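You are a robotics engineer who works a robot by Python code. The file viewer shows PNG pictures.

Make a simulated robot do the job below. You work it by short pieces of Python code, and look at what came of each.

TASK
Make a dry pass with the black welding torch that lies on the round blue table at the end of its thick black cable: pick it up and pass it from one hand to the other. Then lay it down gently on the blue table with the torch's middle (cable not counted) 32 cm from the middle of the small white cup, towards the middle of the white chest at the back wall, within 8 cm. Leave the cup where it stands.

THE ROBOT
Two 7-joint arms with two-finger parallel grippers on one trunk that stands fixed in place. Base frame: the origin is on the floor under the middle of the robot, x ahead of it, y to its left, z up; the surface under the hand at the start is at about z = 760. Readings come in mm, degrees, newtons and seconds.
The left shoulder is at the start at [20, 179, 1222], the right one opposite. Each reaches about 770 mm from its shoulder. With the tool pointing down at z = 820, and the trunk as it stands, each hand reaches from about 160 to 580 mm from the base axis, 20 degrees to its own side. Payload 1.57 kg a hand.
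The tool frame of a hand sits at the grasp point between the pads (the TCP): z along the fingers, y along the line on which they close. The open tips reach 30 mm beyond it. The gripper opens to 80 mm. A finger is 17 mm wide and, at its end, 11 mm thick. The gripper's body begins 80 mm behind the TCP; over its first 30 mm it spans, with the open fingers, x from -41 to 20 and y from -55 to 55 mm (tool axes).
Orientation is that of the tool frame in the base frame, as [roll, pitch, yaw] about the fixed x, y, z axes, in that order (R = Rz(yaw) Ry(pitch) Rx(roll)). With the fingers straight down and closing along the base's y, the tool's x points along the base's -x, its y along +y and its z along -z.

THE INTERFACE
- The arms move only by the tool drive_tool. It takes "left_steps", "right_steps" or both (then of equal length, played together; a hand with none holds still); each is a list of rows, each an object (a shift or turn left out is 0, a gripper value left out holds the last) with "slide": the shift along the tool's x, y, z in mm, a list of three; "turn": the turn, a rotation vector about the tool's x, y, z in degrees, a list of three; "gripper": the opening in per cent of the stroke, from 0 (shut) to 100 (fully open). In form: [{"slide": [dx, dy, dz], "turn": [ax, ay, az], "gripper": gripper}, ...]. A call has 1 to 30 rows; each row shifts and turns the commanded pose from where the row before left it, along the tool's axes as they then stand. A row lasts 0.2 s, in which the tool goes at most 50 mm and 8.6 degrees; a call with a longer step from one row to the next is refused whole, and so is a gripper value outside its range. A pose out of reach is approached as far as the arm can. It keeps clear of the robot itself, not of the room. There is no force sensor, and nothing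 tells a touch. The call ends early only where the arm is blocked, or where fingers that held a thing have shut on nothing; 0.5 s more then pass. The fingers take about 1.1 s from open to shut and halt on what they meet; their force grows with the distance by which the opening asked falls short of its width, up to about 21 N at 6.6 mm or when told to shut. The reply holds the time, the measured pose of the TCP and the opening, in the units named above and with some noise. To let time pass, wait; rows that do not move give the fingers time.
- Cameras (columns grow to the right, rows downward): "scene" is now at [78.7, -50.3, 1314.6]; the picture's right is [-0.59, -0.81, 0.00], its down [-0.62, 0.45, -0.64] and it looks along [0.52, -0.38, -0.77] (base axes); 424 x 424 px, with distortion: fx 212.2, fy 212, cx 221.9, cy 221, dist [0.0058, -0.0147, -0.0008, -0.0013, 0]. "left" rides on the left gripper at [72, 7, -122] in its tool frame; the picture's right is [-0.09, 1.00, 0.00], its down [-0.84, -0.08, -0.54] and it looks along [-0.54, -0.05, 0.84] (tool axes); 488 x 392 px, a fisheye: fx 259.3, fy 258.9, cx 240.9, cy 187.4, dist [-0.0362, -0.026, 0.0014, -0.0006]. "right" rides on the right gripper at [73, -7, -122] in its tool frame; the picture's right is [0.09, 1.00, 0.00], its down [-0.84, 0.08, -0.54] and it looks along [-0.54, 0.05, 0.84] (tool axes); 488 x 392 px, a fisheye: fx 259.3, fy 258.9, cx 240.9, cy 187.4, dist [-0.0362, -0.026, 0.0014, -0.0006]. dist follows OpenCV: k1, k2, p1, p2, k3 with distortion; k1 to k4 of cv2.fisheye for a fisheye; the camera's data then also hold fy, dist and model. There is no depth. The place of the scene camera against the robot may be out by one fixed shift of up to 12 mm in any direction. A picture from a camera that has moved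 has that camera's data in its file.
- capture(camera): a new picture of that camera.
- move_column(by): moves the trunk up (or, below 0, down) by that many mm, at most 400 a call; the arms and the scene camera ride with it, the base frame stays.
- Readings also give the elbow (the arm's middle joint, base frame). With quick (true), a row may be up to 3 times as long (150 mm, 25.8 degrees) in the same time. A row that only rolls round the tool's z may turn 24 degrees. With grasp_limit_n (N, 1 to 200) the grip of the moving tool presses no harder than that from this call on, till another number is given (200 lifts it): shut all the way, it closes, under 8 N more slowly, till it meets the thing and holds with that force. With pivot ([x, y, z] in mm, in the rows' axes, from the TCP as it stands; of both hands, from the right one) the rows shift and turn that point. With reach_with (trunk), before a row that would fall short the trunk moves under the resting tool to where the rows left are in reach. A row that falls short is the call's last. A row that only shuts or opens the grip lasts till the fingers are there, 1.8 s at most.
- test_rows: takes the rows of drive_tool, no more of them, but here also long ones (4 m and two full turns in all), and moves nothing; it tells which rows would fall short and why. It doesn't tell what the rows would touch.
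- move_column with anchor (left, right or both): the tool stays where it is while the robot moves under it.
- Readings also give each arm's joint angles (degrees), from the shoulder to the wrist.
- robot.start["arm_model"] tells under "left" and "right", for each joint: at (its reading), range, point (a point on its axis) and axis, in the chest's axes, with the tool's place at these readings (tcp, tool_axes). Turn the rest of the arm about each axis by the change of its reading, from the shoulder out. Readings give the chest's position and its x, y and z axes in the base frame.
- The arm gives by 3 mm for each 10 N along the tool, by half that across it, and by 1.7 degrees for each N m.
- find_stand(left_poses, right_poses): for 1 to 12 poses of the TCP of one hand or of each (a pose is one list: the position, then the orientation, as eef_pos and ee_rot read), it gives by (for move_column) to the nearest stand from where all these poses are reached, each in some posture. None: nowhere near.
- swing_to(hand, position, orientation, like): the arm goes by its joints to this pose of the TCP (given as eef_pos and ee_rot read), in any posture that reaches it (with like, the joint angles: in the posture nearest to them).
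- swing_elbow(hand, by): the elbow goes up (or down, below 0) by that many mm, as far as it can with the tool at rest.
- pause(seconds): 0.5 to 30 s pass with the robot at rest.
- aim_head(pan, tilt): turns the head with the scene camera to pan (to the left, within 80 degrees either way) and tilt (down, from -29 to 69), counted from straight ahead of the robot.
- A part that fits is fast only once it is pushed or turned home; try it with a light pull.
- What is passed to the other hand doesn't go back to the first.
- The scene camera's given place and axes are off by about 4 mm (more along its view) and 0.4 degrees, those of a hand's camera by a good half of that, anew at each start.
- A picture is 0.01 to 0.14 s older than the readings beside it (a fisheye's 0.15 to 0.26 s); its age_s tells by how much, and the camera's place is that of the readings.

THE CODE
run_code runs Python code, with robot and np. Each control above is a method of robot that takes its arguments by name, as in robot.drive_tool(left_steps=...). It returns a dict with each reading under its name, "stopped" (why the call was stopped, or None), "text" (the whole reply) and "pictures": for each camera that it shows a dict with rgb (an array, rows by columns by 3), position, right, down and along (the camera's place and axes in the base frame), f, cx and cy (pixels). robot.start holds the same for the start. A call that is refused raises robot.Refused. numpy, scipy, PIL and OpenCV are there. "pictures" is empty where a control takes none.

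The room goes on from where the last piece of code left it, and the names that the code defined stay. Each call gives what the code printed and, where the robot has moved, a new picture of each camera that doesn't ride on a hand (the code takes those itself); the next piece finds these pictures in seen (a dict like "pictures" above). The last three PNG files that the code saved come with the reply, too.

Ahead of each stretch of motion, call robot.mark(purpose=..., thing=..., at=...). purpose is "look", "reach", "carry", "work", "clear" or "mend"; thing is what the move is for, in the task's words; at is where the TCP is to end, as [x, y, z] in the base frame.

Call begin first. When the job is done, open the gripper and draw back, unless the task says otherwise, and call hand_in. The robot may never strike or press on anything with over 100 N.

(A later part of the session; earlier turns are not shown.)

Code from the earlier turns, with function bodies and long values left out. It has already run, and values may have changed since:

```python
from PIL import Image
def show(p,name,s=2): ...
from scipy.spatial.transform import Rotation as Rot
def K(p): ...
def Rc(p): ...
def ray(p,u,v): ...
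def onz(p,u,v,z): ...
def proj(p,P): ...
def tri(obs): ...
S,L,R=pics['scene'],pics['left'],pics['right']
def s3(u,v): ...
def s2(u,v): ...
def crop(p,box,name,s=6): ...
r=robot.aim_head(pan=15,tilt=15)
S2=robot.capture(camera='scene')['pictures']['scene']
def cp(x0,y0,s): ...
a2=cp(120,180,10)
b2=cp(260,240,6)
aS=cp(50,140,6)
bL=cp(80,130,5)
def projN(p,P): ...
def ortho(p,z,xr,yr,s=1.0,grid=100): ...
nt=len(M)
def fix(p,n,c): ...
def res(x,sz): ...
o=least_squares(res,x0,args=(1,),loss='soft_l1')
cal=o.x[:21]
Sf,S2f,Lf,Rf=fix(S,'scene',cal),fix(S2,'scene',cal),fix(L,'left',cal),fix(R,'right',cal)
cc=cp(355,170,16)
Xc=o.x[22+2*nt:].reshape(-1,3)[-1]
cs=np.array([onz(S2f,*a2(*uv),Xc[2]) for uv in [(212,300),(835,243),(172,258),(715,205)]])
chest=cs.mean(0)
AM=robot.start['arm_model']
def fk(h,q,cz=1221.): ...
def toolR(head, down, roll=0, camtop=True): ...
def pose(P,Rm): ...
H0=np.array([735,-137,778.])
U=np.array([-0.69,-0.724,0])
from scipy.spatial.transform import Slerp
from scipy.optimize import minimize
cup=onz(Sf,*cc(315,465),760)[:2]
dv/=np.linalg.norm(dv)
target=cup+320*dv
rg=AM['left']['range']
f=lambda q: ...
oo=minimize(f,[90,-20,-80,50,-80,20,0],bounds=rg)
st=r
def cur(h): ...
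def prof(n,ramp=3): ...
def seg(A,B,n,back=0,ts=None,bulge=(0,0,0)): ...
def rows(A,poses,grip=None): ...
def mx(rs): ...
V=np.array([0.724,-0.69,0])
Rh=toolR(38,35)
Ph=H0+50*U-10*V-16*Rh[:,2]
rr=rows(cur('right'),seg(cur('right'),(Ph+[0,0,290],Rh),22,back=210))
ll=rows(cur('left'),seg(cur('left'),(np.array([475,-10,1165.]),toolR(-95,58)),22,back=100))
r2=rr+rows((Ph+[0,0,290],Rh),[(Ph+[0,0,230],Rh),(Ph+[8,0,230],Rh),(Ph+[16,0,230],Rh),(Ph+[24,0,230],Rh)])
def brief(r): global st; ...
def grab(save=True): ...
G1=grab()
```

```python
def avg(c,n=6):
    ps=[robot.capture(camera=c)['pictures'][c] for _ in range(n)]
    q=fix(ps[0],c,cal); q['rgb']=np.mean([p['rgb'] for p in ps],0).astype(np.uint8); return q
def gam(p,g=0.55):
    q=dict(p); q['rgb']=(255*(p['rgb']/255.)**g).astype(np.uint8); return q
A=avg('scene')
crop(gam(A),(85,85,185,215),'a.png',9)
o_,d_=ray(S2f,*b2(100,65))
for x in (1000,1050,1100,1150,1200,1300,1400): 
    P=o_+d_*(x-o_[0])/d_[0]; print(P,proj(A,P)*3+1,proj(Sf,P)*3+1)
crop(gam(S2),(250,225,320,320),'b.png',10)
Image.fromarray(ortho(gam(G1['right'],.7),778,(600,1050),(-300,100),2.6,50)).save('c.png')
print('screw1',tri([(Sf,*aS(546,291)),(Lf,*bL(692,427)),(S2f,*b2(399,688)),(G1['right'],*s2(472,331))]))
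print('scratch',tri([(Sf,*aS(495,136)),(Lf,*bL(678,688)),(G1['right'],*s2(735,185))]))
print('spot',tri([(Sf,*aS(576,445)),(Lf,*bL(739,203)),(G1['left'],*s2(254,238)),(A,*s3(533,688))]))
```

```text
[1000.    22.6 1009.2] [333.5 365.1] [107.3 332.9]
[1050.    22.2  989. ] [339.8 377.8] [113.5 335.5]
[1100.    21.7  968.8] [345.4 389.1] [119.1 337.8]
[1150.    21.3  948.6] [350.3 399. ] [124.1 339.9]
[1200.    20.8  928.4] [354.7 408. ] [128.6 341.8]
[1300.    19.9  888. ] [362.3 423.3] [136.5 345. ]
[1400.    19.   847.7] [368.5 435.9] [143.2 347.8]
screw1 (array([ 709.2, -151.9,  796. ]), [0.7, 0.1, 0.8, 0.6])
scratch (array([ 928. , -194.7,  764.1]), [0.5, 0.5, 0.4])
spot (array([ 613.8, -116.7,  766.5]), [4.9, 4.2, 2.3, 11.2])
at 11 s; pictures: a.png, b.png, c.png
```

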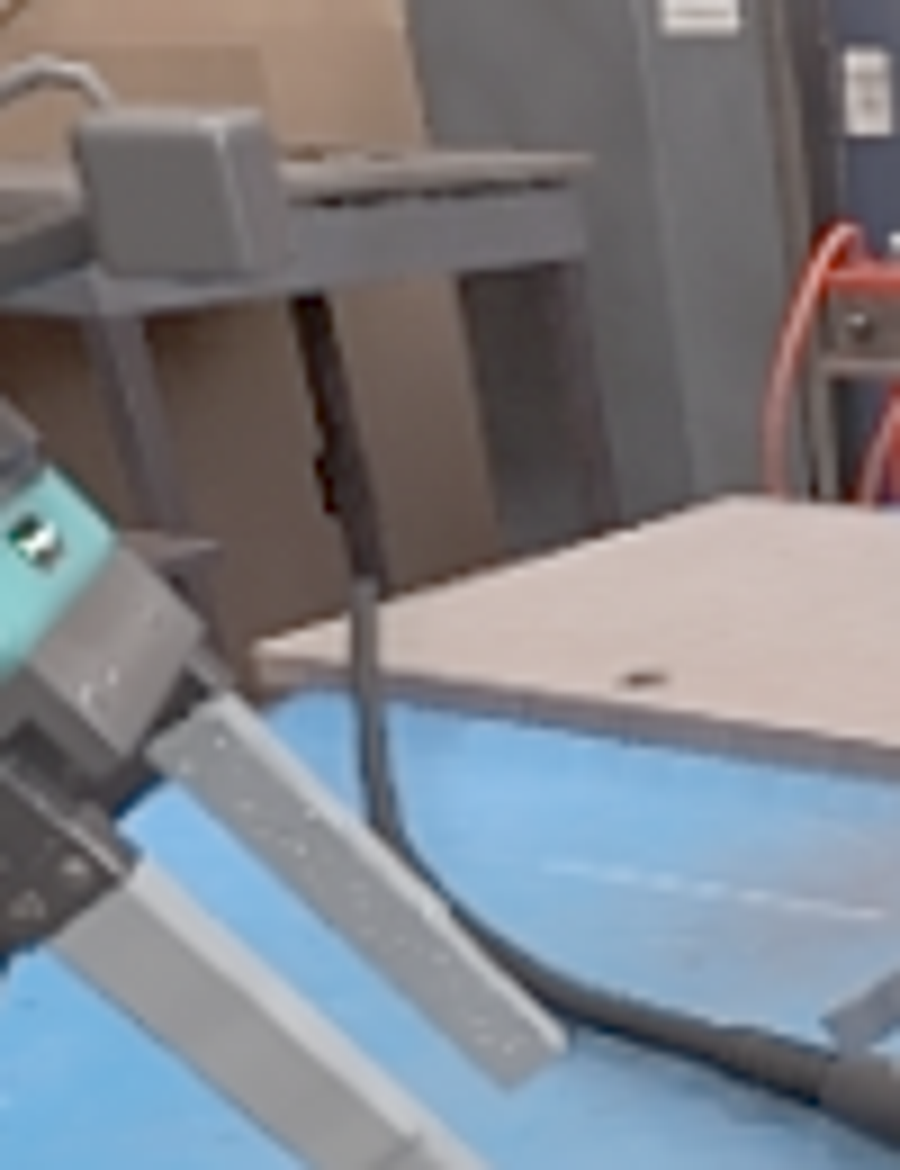

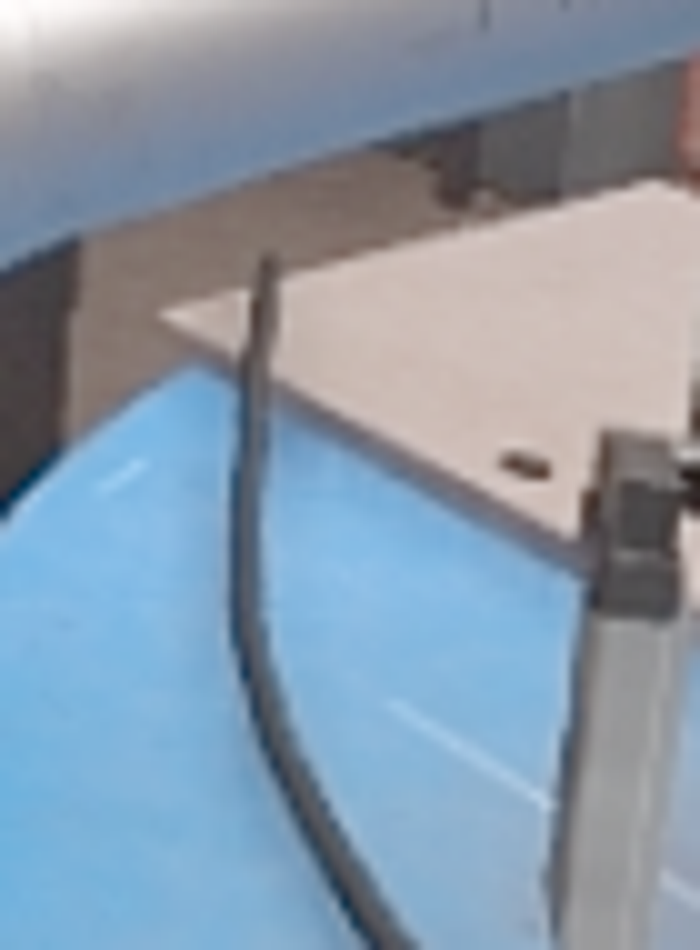

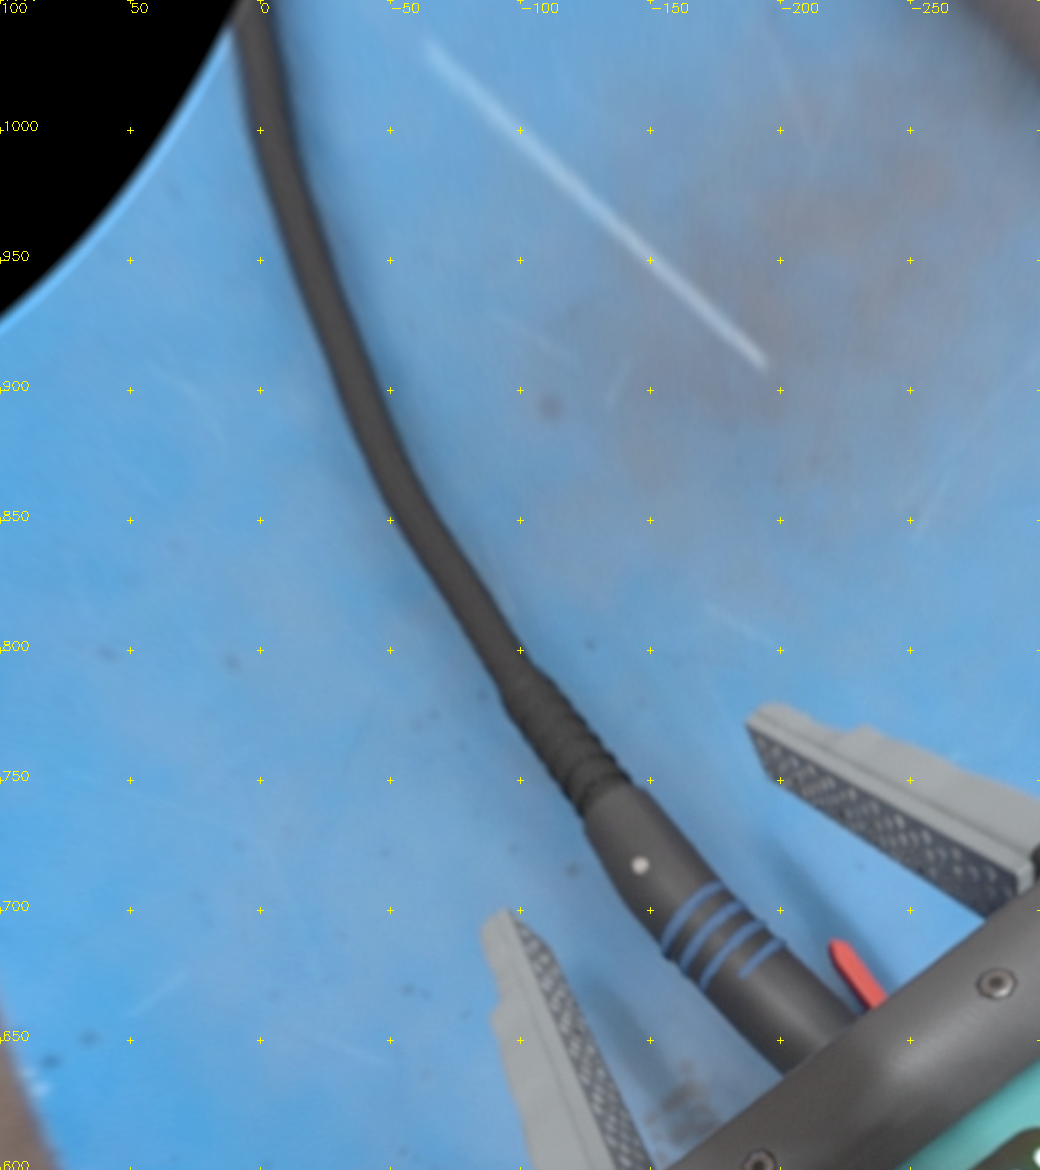

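```python
N0=np.array([570,-390,780.5]); A0=np.array([700,-168,780.5])
def Rz(a): return Rot.from_euler('z',a,degrees=True).as_matrix()
def hook(b,off=22):
    h=38+b+min(5,b*0.4); Rm=toolR(h,35); v=Rz(h)@[0,-1,0]
    return (N0+Rz(b)@(A0-N0)-off*v-16*Rm[:,2],Rm)
c0=cur('right')
p1=seg(c0,hook(0,9),5)
print(hook(0,9)[0],hook(14)[0])
robot.mark(purpose="reach",thing="black welding torch",at=[float(v) for v in p1[-1][0]])
brief(robot.drive_tool(right_steps=rows(c0,p1)))
p2=[hook(0,14),hook(0,22)]+[hook(b) for b in (2,4.5,7.5,10.5,13,14)]
t=robot.test_rows(right_steps=rows(p1[-1],p2))['text']; print(t)
if st['stopped'] is None and t.startswith('every'):
    robot.mark(purpose="work",thing="black welding torch (slide it into the left hand's reach)",at=[float(v) for v in hook(42)[0]])
    brief(robot.drive_tool(right_steps=rows(p1[-1],p2)))
G2=grab()
```

```text
[ 684.1 -169.   789.7] [ 616.8 -142.2  789.7]
stopped None t 12.9 chest [-0.3, 0.1, 991.8]
left [475.0, -9.0, 935.7] [180.0, -32.0, -95.1] gap 79.7 q [94.0, 23.5, -71.3, 71.8, -70.1, 87.5, -43.1] elb [295.0, 269.6, 1022.2]
right [684.8, -168.4, 788.6] [-179.7, -55.1, 37.9] gap 80.3 q [62.2, 17.6, -19.6, 41.1, 63.3, -58.7, 133.4] elb [279.7, -257.9, 885.1]
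every row is in reach
stopped None t 14.9 chest [-0.1, -0.0, 991.8]
left [475.2, -9.1, 935.4] [180.0, -32.0, -95.1] gap 79.7 q [94.0, 23.5, -71.3, 71.8, -70.1, 87.4, -43.1] elb [295.0, 269.6, 1022.2]
right [617.1, -142.7, 788.4] [179.5, -55.0, 57.5] gap 80.3 q [54.7, 21.9, -17.6, 55.6, 73.1, -73.8, 124.0] elb [258.1, -280.1, 857.1]
at 15 s; pictures: scene, scene.png, left.png, right.png
```

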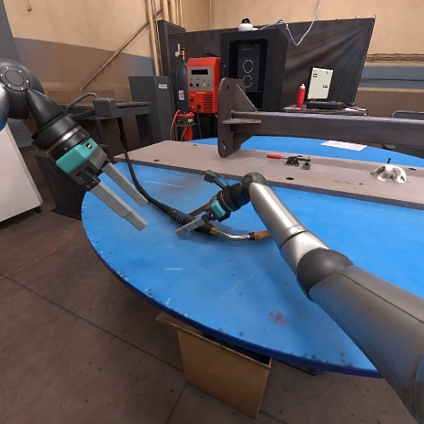

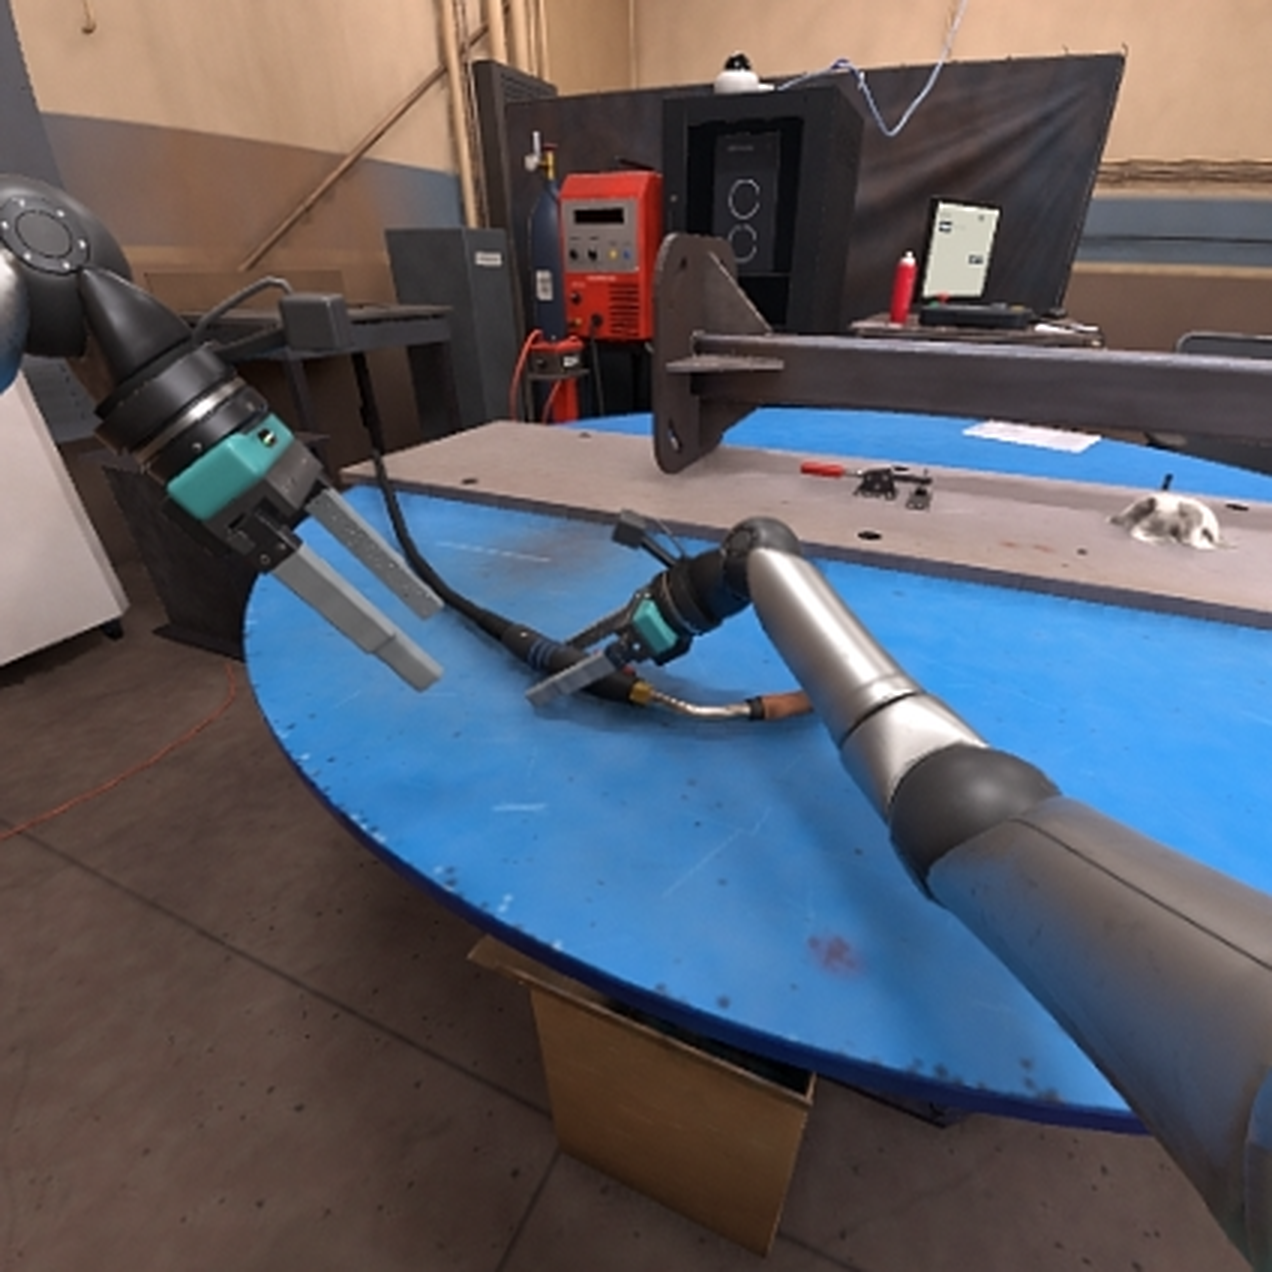

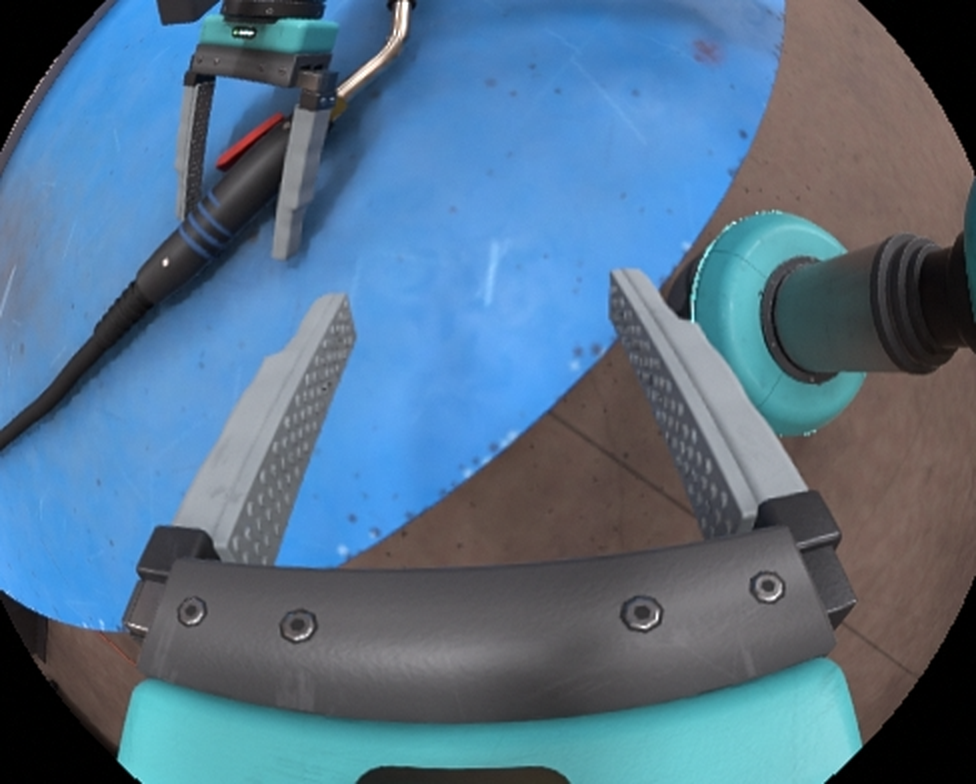

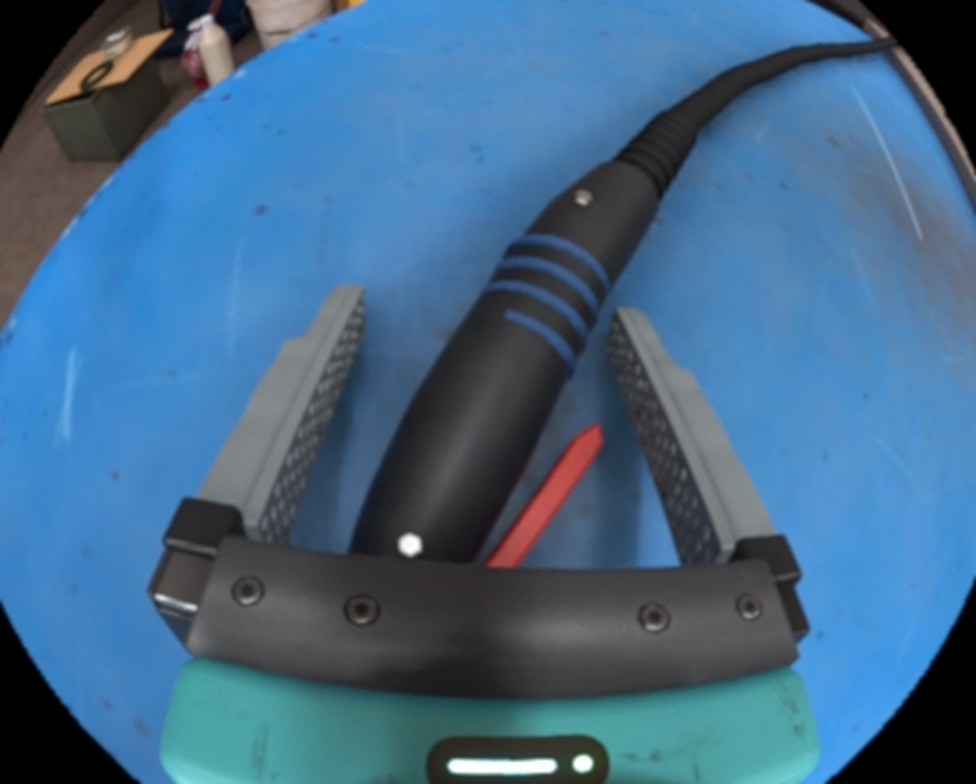

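```python
B=avg('scene')
a_=np.array(Image.fromarray(gam(A)['rgb']).crop((105,130,185,220)).resize((640,720),Image.BICUBIC))
b_=np.array(Image.fromarray(gam(B)['rgb']).crop((105,130,185,220)).resize((640,720),Image.BICUBIC))
Image.fromarray(np.hstack([a_,b_])).save('a.png')
Image.fromarray(np.hstack([ortho(gam(G2['right'],.7),770,(500,1600),(-350,200),1,100),ortho(gam(B,.7),770,(500,1600),(-350,200),1,100)])).save('b.png')
Image.fromarray(ortho(gam(G2['left'],.7),778,(430,850),(-400,50),2.6,50)).save('c.png')
print('screw1',tri([(G2['left'],*s2(164,264)),(G2['right'],*s2(583,197)),(B,*s3(525,633))]))
print('screw2',tri([(G2['left'],*s2(287,124)),(G2['right'],*s2(410,544))]))
print('trig',tri([(G2['left'],*s2(218,167)),(G2['right'],*s2(598,425))]))
P,Rm=cur('right'); print([P+Rm@v for v in ([-8.5,40,30],[8.5,40,30],[-8.5,-40,30])])
```

```text
screw1 (array([ 670.9, -110.7,  795.7]), [1.1, 1.1, 1.7])
screw2 (array([ 574.9, -178.1,  794.9]), [0.9, 0.9])
trig (array([ 636.1, -173.3,  779.5]), [1.9, 1.9])
[array([ 661.5, -148. ,  764.4]), array([ 666.7, -139.7,  778.4]), array([ 594.3, -104.5,  764. ])]
at 15 s; pictures: a.png, b.png, c.png
```

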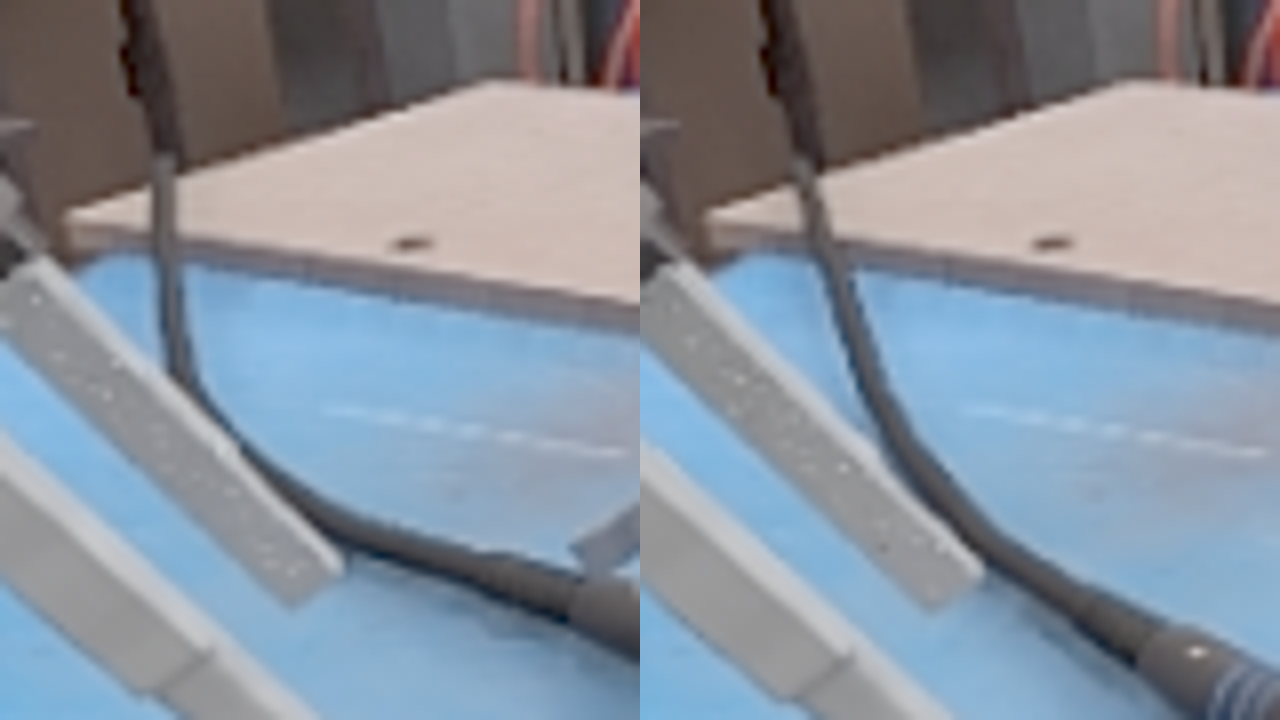

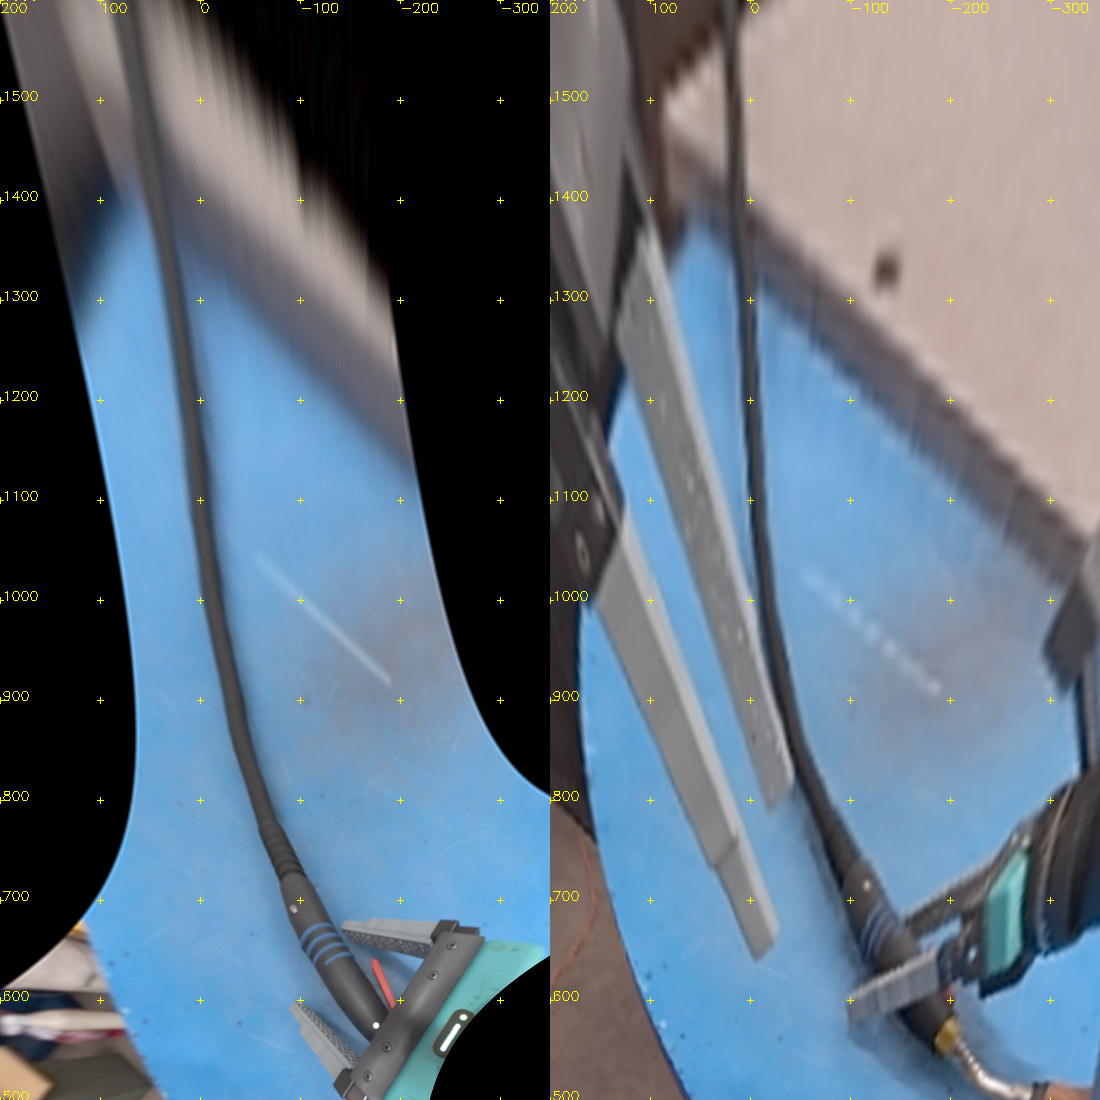

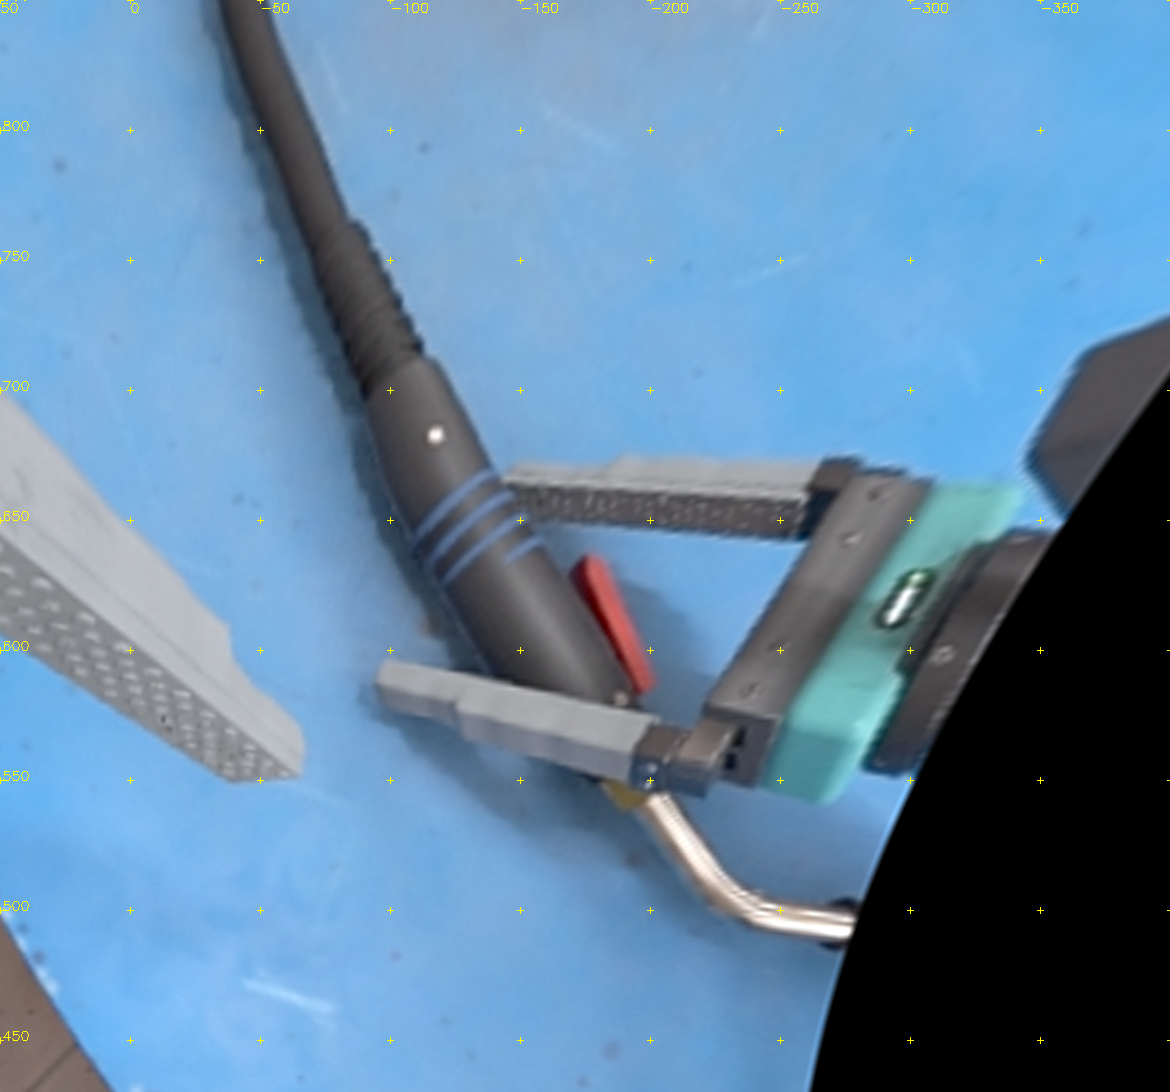

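```python
def jac(h,q,cz):
    P,Rm,_=fk(h,q,cz); J=np.zeros((6,7))
    for i in range(7):
        q2=np.array(q,float); q2[i]+=0.05; P2,R2,_=fk(h,q2,cz)
        J[:3,i]=(P2-P)/1000/np.radians(.05); J[3:,i]=Rot.from_matrix(R2@Rm.T).as_rotvec()/np.radians(.05)
    return P,Rm,J
def sim(h,q,poses,cz,k=0,pr=True):
    q=np.array(q,float); rg=np.array(AM[h]['range']); out=[]
    for Pt,Rt in poses:
        for it in range(4):
            P,Rm,J=jac(h,q,cz); e=np.r_[(Pt-P)/1000,Rot.from_matrix(Rt@Rm.T).as_rotvec()]
            Jp=J.T@np.linalg.inv(J@J.T+1e-5*np.eye(6)); dq=Jp@e
            if it==0: dq+=(np.eye(7)-Jp@J)@np.radians(rg.mean(1)-q)*k
            q=np.clip(q+np.degrees(dq),rg[:,0],rg[:,1])
        P,Rm,pts=fk(h,q,cz); out.append((q.copy(),pts[3],np.linalg.norm(P-Pt)))
    if pr: print(h,'end q',q,'elbow',out[-1][1],'min elbow z %.0f'%min(o_[1][2] for o_ in out),'max err %.1f'%max(o_[2] for o_ in out))
    return q
s0=robot.start
c00=(np.array(s0['right_eef_pos']),Rot.from_euler('xyz',s0['right_ee_rot'],degrees=True).as_matrix())
l00=(np.array(s0['left_eef_pos']),Rot.from_euler('xyz',s0['left_ee_rot'],degrees=True).as_matrix())
for k in (0,0.02,0.1):
    q=sim('right',s0['right_joint angles'],seg(c00,(Ph+[0,0,290],Rh),22,back=210),1221,k)
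    sim('right',[67.1,19.7,-21.1,45,62.2,-64.4,139.8],p1+p2,991.8,k)
    sim('left',s0['left_joint angles'],seg(l00,(np.array([475,-10,1165.]),toolR(-95,58)),22,back=100),1221,k)
def tippose(tip,h):
    Rm=toolR(h,35); return (np.array(tip,float)-Rm@[8.5,40,30],Rm)
c0=cur('right'); tip0=c0[0]+c0[1]@[8.5,40,30]
p3=[tippose(tip0+(np.array([653,-50,779.5])-tip0)*t+4*t*(1-t)*np.array([1,0,0]),57.5-19.5*t) for t in prof(8,2)]
print('next'); sim('right',st['right_joint angles'],p3,991.8)
```

```text
right end q [ 66.   19.3 -19.2  46.3  60.9 -65.1 139.8] elbow [ 285.1 -266.4 1133.8] min elbow z 1090 max err 0.0
right end q [ 54.7  22.6 -19.   56.2  74.1 -73.2 125. ] elbow [ 258.1 -282.3  857.5] min elbow z 858 max err 0.0
left end q [ 90.9  22.5 -65.6  72.2 -74.5  90.5 -41.8] elbow [ 299.1  267.1 1238.3] min elbow z 1238 max err 0.0
right end q [ 65.5  18.  -15.7  46.3  57.9 -66.4 139. ] elbow [ 285.9 -261.6 1131.6] min elbow z 1090 max err 0.0
right end q [ 53.7  19.3 -12.   56.2  67.9 -76.6 123.7] elbow [ 259.8 -269.7  851.7] min elbow z 852 max err 0.0
left end q [ 93.9  23.6 -71.2  72.2 -70.3  87.4 -42.7] elbow [ 296.8  271.5 1250.3] min elbow z 1250 max err 0.0
right end q [ 64.7  13.3  -3.9  46.3  47.7 -70.5 135.7] elbow [ 289.  -244.2 1126.8] min elbow z 1089 max err 0.0
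right end q [ 53.3   9.6   7.5  56.2  49.8 -85.7 118.2] elbow [ 266.9 -231.   844.5] min elbow z 845 max err 0.0
left end q [ 95.4  24.  -74.   72.2 -68.2  85.9 -43.3] elbow [ 295.5  273.3 1256.5] min elbow z 1257 max err 0.0
next
right end q [ 44.5  14.3 -25.9  82.6  42.6 -63.5 168.1] elbow [ 238.6 -238.6  807.8] min elbow z 808 max err 0.0
at 15 s; pictures: none, as the robot has not moved
```

```python
from scipy.spatial import cKDTree
def swing(h,q,cz,dz):
    q=np.array(q,float); P0,R0,pts=fk(h,q,cz); z0=pts[3][2]
    for i in range(300):
        P,Rm,J=jac(h,q,cz); n=np.linalg.svd(J)[2][-1]
        if fk(h,q+n,cz)[2][3][2]<fk(h,q,cz)[2][3][2]: n=-n
        q=sim(h,q+n*np.sign(dz),[(P0,R0)],cz,0,False)
        if abs(fk(h,q,cz)[2][3][2]-z0)>=abs(dz): break
    return q
def boxp(lo,hi,n=5): return np.array(np.meshgrid(*[np.linspace(a,b,n) for a,b in zip(lo,hi)])).reshape(3,-1).T
def body(h,q,cz):
    P,Rm,pts=fk(h,q,cz); S_=[]
    for t in np.linspace(0.2,1,8): S_.append((pts[1]+(pts[3]-pts[1])*t,50,'upper'))
    for t in np.linspace(0,1,10): S_.append((pts[3]+(pts[5]-pts[3])*t,42,'fore'))
    for z in np.linspace(-210,-135,5): S_.append((P+Rm@[0,0,z],45,'wrist'))
    for v in boxp([-41,-55,-110],[20,55,-80]): S_.append((P+Rm@v,2,'body'))
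    for z in (-135,-150): S_.append((P+Rm@[80,7 if h=='left' else -7,z],28,'cam'))
    return S_
def clear(ql,qr,cz):
    a=body('left',ql,cz);b=body('right',qr,cz)
    D=np.linalg.norm(np.array([x[0] for x in a])[:,None]-np.array([x[0] for x in b])[None],axis=2)-np.array([x[1] for x in a])[:,None]-np.array([x[1] for x in b])[None]
    i,j=np.unravel_index(D.argmin(),D.shape); return round(D.min()),a[i][2],b[j][2]
def sim2(ql,qr,pl,pr_,cz):
    n=len(pl or pr_); best=(999,); ez=[9999,9999]; mar=[999,999]; er=0
    for i in range(n):
        if pl: ql=sim('left',ql,[pl[i]],cz,0.01,False); er=max(er,np.linalg.norm(fk('left',ql,cz)[0]-pl[i][0]))
        if pr_: qr=sim('right',qr,[pr_[i]],cz,0.01,False); er=max(er,np.linalg.norm(fk('right',qr,cz)[0]-pr_[i][0]))
        c=clear(ql,qr,cz)+(i,); best=min(best,c)
        for k,(h,q) in enumerate((('left',ql),('right',qr))):
            ez[k]=min(ez[k],round(fk(h,q,cz)[2][3][2])); rg=np.array(AM[h]['range']); mar[k]=min(mar[k],round(min((q-rg[:,0]).min(),(rg[:,1]-q).min())))
    print('clear',best,'elbow z',ez,'limit margin',mar,'err %.1f'%er,'\n   ql',np.array(ql),'qr',np.array(qr)); return ql,qr
cz=991.8
qr=swing('right',st['right_joint angles'],cz,110); ql=np.array(st['left_joint angles']); print(qr)
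Ls=(np.array([545,85,935.]),toolR(-25,48))
pl3=seg(cur('left'),Ls,12)
p3=[tippose(tip0+(np.array([653,-50,779.5])-tip0)*t,57.5-17.5*t) for t in prof(12,4)]
ql,qr=sim2(ql,qr,pl3,p3,cz)
# right clears, left comes in
Lg=(np.array([630,-45,780.])-16*toolR(15,38)[:,2],toolR(15,38))
Rup=(p3[-1][0]+[0,-10,60],p3[-1][1])
Rs=(np.array([500,-300,900.]),toolR(120,62))
ql,qr=sim2(ql,qr,None,seg(p3[-1],Rup,3),cz)
ql,qr=sim2(ql,qr,seg(Ls,(Lg[0]+[0,0,60],Lg[1]),14),seg(Rup,Rs,14,back=150),cz)
ql,qr=sim2(ql,qr,seg((Lg[0]+[0,0,60],Lg[1]),Lg,4),None,cz)
for phi,Gx,Gy,dzc in ((-30,480,-125,100),(-35,480,-125,100),(-25,470,-110,100),(-30,480,-125,0)):
    d=Rz(phi)@[1,0,0]; G=np.array([Gx,Gy,880.])
    Lh=(G-38*d-16*toolR(phi,38)[:,2],toolR(phi,38)); Rr=toolR(phi+180,70); Rh_=(G-16*Rr[:,2],Rr)
    print('--',phi)
    a,b=sim2(ql,qr,seg((Lg[0]+[0,0,dzc],Lg[1]),Lh,12),None,cz+dzc)
    pre=(Rh_[0]-55*Rr[:,2],Rr)
    a,b=sim2(a,b,None,seg((Rs[0]+[0,0,dzc],Rs[1]),pre,10)+seg(pre,Rh_,4),cz+dzc)
    Re=toolR(242,70); E=(np.array([457,-513,790.])-16*Re[:,2],Re)
    sim('right',b,seg(Rh_,E,20,back=210),cz+dzc,0.01)
```

```text
[ 85.1  38.3 -99.9  55.6 145.7 -42.2 111.1]
clear (129, 'body', 'cam', 11) elbow z [1018, 966] limit margin [28, 3] err 0.0 
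   ql [  96.3   41.2  -79.6   98.  -106.3   68.3   34.7] qr [ 108.9   22.7 -141.1   81.6  131.4    2.4  168.5]
clear (121, 'body', 'cam', 1) elbow z [1024, 1069] limit margin [46, 4] err 0.0 
   ql [  96.3   41.2  -79.6   98.  -106.3   68.3   34.7] qr [ 116.3   26.1 -139.    84.2  132.5   -4.6  168.4]
clear (103, 'wrist', 'cam', 11) elbow z [985, 1030] limit margin [20, 0] err 41.1 
   ql [  88.4   -3.3  -90.4   59.4 -142.7   79.6   83.2] qr [  99.9   17.6 -100.9    2.   116.3 -115.    42.3]
clear (114, 'wrist', 'cam', 0) elbow z [954, 1037] limit margin [17, 0] err 0.0 
   ql [  82.5   -4.3  -94.    56.7 -146.8   75.1   87.2] qr [  99.9   17.6 -100.9    2.   116.3 -115.    42.3]
-- -30
clear (127, 'cam', 'upper', 11) elbow z [1047, 1137] limit margin [11, 0] err 0.0 
   ql [  81.3   19.8  -96.5  116.3 -152.6   69.4   79.6] qr [  99.9   17.6 -100.9    2.   116.3 -115.    42.3]
clear (29, 'cam', 'cam', 13) elbow z [1047, 1086] limit margin [11, 0] err 36.0 
   ql [  81.3   19.8  -96.5  116.3 -152.6   69.4   79.6] qr [  88.    23.6  -85.6   52.9  103.8 -101.8   61.2]
right end q [ 77.9  46.2 -86.3  36.1  70.1 -86.7 -70.1] elbow [ 237.8 -369.5 1048.4] min elbow z 1048 max err 0.0
-- -35
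clear (136, 'cam', 'upper', 11) elbow z [1049, 1137] limit margin [13, 0] err 0.0 
   ql [  81.5   23.   -96.4  116.5 -151.    63.    74.3] qr [  99.9   17.6 -100.9    2.   116.3 -115.    42.3]
clear (29, 'cam', 'cam', 13) elbow z [1049, 1085] limit margin [13, 0] err 33.7 
   ql [  81.5   23.   -96.4  116.5 -151.    63.    74.3] qr [  87.8   25.2  -85.3   55.   104.5 -100.3   66.6]
right end q [ 77.9  46.2 -86.3  36.1  70.1 -86.7 -70.1] elbow [ 237.8 -369.5 1048.4] min elbow z 1048 max err 0.0
-- -25
clear (127, 'cam', 'upper', 11) elbow z [1046, 1137] limit margin [10, 0] err 0.0 
   ql [  81.1   19.2  -97.1  119.8 -154.3   76.7   85.1] qr [  99.9   17.6 -100.9    2.   116.3 -115.    42.3]
clear (-47, 'wrist', 'upper', 4) elbow z [1046, 1062] limit margin [10, 0] err 216.4 
   ql [  81.1   19.2  -97.1  119.8 -154.3   76.7   85.1] qr [  89.    -8.8  -90.4    2.    99.1 -115.    27.5]
right end q [  90.1   43.8 -124.2   36.1   98.9  -77.1  -69.2] elbow [ 246.8 -363.6 1077.9] min elbow z 865 max err 491.0
-- -30
clear (99, 'body', 'upper', 11) elbow z [955, 1037] limit margin [17, 0] err 0.0 
   ql [  91.3   20.   -85.9  118.2 -136.    75.3   73.5] qr [  99.9   17.6 -100.9    2.   116.3 -115.    42.3]
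clear (29, 'cam', 'cam', 13) elbow z [1001, 1035] limit margin [26, 0] err 42.1 
   ql [  91.3   20.   -85.9  118.2 -136.    75.3   73.5] qr [ 100.8   21.   -90.3   47.1  112.6 -109.9   61.1]
right end q [ 92.1  49.7 -92.4  42.5  72.7 -97.4 -70.6] elbow [ 230.2 -382.7  999.7] min elbow z 1000 max err 2.9
at 15 s; pictures: none, as the robot has not moved
```

```python
p3=[tippose(tip0+(np.array([653,-50,779.5])-tip0)*t,57.5-11.5*t) for t in prof(12,4)]
for sw in (35,50,65):
    print('=== swing',sw)
    qr=swing('right',st['right_joint angles'],cz,sw); ql=np.array(st['left_joint angles']); print(qr)
    ql,qr=sim2(ql,qr,pl3,p3,cz)
    Rup=(p3[-1][0]+[0,-10,60],p3[-1][1])
    Rs=(np.array([460,-250,880.]),toolR(115,62))
    ql,qr=sim2(ql,qr,None,seg(p3[-1],Rup,3),cz)
    ql,qr=sim2(ql,qr,seg(Ls,(Lg[0]+[0,0,60],Lg[1]),14),seg(Rup,Rs,14,back=210),cz)
    ql=sim('left',ql,seg((Lg[0]+[0,0,60],Lg[1]),Lg,4),cz,0.01)
    phi,Gx,Gy,dzc=-32,468,-125,100
    d=Rz(phi)@[1,0,0]; G=np.array([Gx,Gy,880.])
    Lh=(G-38*d-16*toolR(phi,38)[:,2],toolR(phi,38)); Rr=toolR(phi+180,70); Rh_=(G-16*Rr[:,2],Rr)
    a,b=sim2(ql,qr,seg((Lg[0]+[0,0,dzc],Lg[1]),Lh,12),None,cz+dzc)
    pre=(Rh_[0]-50*Rr[:,2],Rr)
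    a,b=sim2(a,b,None,seg((Rs[0]+[0,0,dzc],Rs[1]),pre,10,back=210)+seg(pre,Rh_,4),cz+dzc)
    sim('right',b,seg(Rh_,E,20,back=210),cz+dzc,0.01)
```

```text
=== swing 35
[ 62.6  32.9 -47.6  55.6  98.5 -59.7 125.1]
clear (140, 'body', 'cam', 11) elbow z [1018, 868] limit margin [28, 6] err 0.0 
   ql [  96.3   41.2  -79.6   98.  -106.3   68.3   34.7] qr [ 58.1  29.5 -52.2  77.9  69.5 -48.2 166.4]
clear (132, 'body', 'cam', 1) elbow z [1024, 872] limit margin [46, 3] err 0.0 
   ql [  96.3   41.2  -79.6   98.  -106.3   68.3   34.7] qr [ 63.1  30.7 -49.1  80.4  71.  -55.6 168.8]
clear (89, 'wrist', 'cam', 10) elbow z [985, 892] limit margin [20, 0] err 6.5 
   ql [  88.4   -3.3  -90.4   59.4 -142.7   79.6   83.2] qr [  80.2   42.7  -52.    60.5   97.4 -115.    88.7]
left end q [  82.5   -4.3  -94.    56.7 -146.8   75.1   87.2] elbow [306.  129.7 953.8] min elbow z 954 max err 0.0
clear (122, 'wrist', 'cam', 0) elbow z [1047, 1072] limit margin [11, 0] err 0.0 
   ql [  81.2   21.1  -96.8  118.9 -153.    69.    79. ] qr [  80.2   42.7  -52.    60.5   97.4 -115.    88.7]
clear (29, 'cam', 'cam', 13) elbow z [1047, 1043] limit margin [11, 0] err 4.7 
   ql [  81.2   21.1  -96.8  118.9 -153.    69.    79. ] qr [  76.8   24.4  -61.9   60.    86.8 -111.3   67.8]
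right end q [ 73.3  45.6 -72.7  36.1  59.9 -89.9 -71.6] elbow [ 236.5 -368.1 1037.3] min elbow z 1037 max err 1.7
=== swing 50
[ 66.8  35.5 -58.7  55.6 107.7 -55.2 123.9]
clear (140, 'body', 'cam', 11) elbow z [1018, 895] limit margin [28, 3] err 0.0 
   ql [  96.3   41.2  -79.6   98.  -106.3   68.3   34.7] qr [ 65.   33.  -64.9  77.9  76.  -41.1 169.5]
clear (132, 'body', 'cam', 1) elbow z [1024, 899] limit margin [46, 1] err 0.0 
   ql [  96.3   41.2  -79.6   98.  -106.3   68.3   34.7] qr [ 69.8  34.6 -61.3  80.4  77.7 -48.6 171.3]
clear (89, 'wrist', 'cam', 10) elbow z [985, 918] limit margin [20, 0] err 0.0 
   ql [  88.4   -3.3  -90.4   59.4 -142.7   79.6   83.2] qr [  82.4   43.9  -57.    60.5  100.7 -114.6   88.3]
left end q [  82.5   -4.3  -94.    56.7 -146.8   75.1   87.2] elbow [306.  129.7 953.8] min elbow z 954 max err 0.0
clear (123, 'wrist', 'cam', 0) elbow z [1047, 1079] limit margin [11, 0] err 0.0 
   ql [  81.2   21.1  -96.8  118.9 -153.    69.    79. ] qr [  82.4   43.9  -57.    60.5  100.7 -114.6   88.3]
clear (29, 'cam', 'cam', 13) elbow z [1047, 1043] limit margin [11, 0] err 0.9 
   ql [  81.2   21.1  -96.8  118.9 -153.    69.    79. ] qr [  76.8   24.4  -61.9   60.    86.8 -111.3   67.8]
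right end q [ 73.3  45.6 -72.7  36.1  59.9 -89.9 -71.6] elbow [ 236.5 -368.1 1037.3] min elbow z 1037 max err 1.7
=== swing 65
[ 71.2  37.2 -69.1  55.6 116.5 -51.3 121.9]
clear (140, 'body', 'cam', 11) elbow z [1018, 919] limit margin [28, 0] err 0.0 
   ql [  96.3   41.2  -79.6   98.  -106.3   68.3   34.7] qr [ 72.6  35.2 -78.   77.9  82.6 -34.  171.7]
clear (131, 'body', 'cam', 1) elbow z [1024, 927] limit margin [46, 0] err 0.0 
   ql [  96.3   41.2  -79.6   98.  -106.3   68.3   34.7] qr [ 77.1  37.1 -73.7  80.4  84.3 -41.7 172. ]
clear (89, 'wrist', 'cam', 10) elbow z [985, 945] limit margin [20, 1] err 0.0 
   ql [  88.4   -3.3  -90.4   59.4 -142.7   79.6   83.2] qr [  86.1   45.3  -65.1   60.5  105.7 -111.5   87.5]
left end q [  82.5   -4.3  -94.    56.7 -146.8   75.1   87.2] elbow [306.  129.7 953.8] min elbow z 954 max err 0.0
clear (123, 'wrist', 'cam', 0) elbow z [1047, 1090] limit margin [11, 4] err 0.0 
   ql [  81.2   21.1  -96.8  118.9 -153.    69.    79. ] qr [  86.1   45.3  -65.1   60.5  105.7 -111.5   87.5]
clear (29, 'cam', 'cam', 13) elbow z [1047, 1051] limit margin [11, 2] err 0.0 
   ql [  81.2   21.1  -96.8  118.9 -153.    69.    79. ] qr [  78.8   25.2  -66.4   60.    90.3 -109.2   67.9]
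right end q [ 73.9  45.7 -74.4  36.1  61.2 -89.5 -71.4] elbow [ 236.6 -368.3 1038.7] min elbow z 1039 max err 0.0
at 15 s; pictures: none, as the robot has not moved
```

```python
p3=[tippose(tip0+(np.array([653,-50,779.5])-tip0)*t,57.5-8.5*t) for t in prof(12,4)]
robot.mark(purpose="work",thing="black welding torch (slide it into the left hand's reach)",at=[float(v) for v in p3[-1][0]])
brief(robot.swing_elbow(hand='right',by=40))
pl3=seg(cur('left'),Ls,12)
ll=rows(cur('left'),pl3); rr=rows(cur('right'),p3); print(mx(ll),mx(rr))
t=robot.test_rows(left_steps=ll,right_steps=rr)['text']; print(t)
if t.startswith('every') and st['stopped'] is None:
    brief(robot.drive_tool(left_steps=ll,right_steps=rr))
G3=grab()
```

```text
stopped None t 16.0 chest [-0.3, -0.0, 991.8]
left [475.1, -9.2, 935.7] [180.0, -32.0, -95.1] gap 79.7 q [94.0, 23.5, -71.3, 71.8, -70.1, 87.4, -43.1] elb [295.0, 269.6, 1022.2]
right [617.8, -143.4, 788.1] [179.7, -55.1, 57.3] gap 80.3 q [63.3, 33.4, -49.3, 55.6, 99.9, -59.0, 125.2] elb [257.5, -322.0, 891.8]
(12, np.float64(13.0), np.float64(7.9)) (12, np.float64(12.3), np.float64(1.1))
every row is in reach
stopped None t 19.0 chest [-0.3, -0.0, 992.3]
left [544.8, 84.4, 934.4] [-179.8, -41.9, -24.9] gap 79.7 q [95.6, 41.0, -78.6, 97.9, -106.7, 69.0, 34.6] elb [256.6, 346.6, 1021.6]
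right [602.7, -45.9, 788.9] [-179.7, -54.8, 48.5] gap 80.3 q [62.6, 31.6, -59.5, 75.6, 78.7, -44.7, 161.8] elb [258.2, -310.2, 884.5]
at 19 s; pictures: scene, scene.png, left.png, right.png
```

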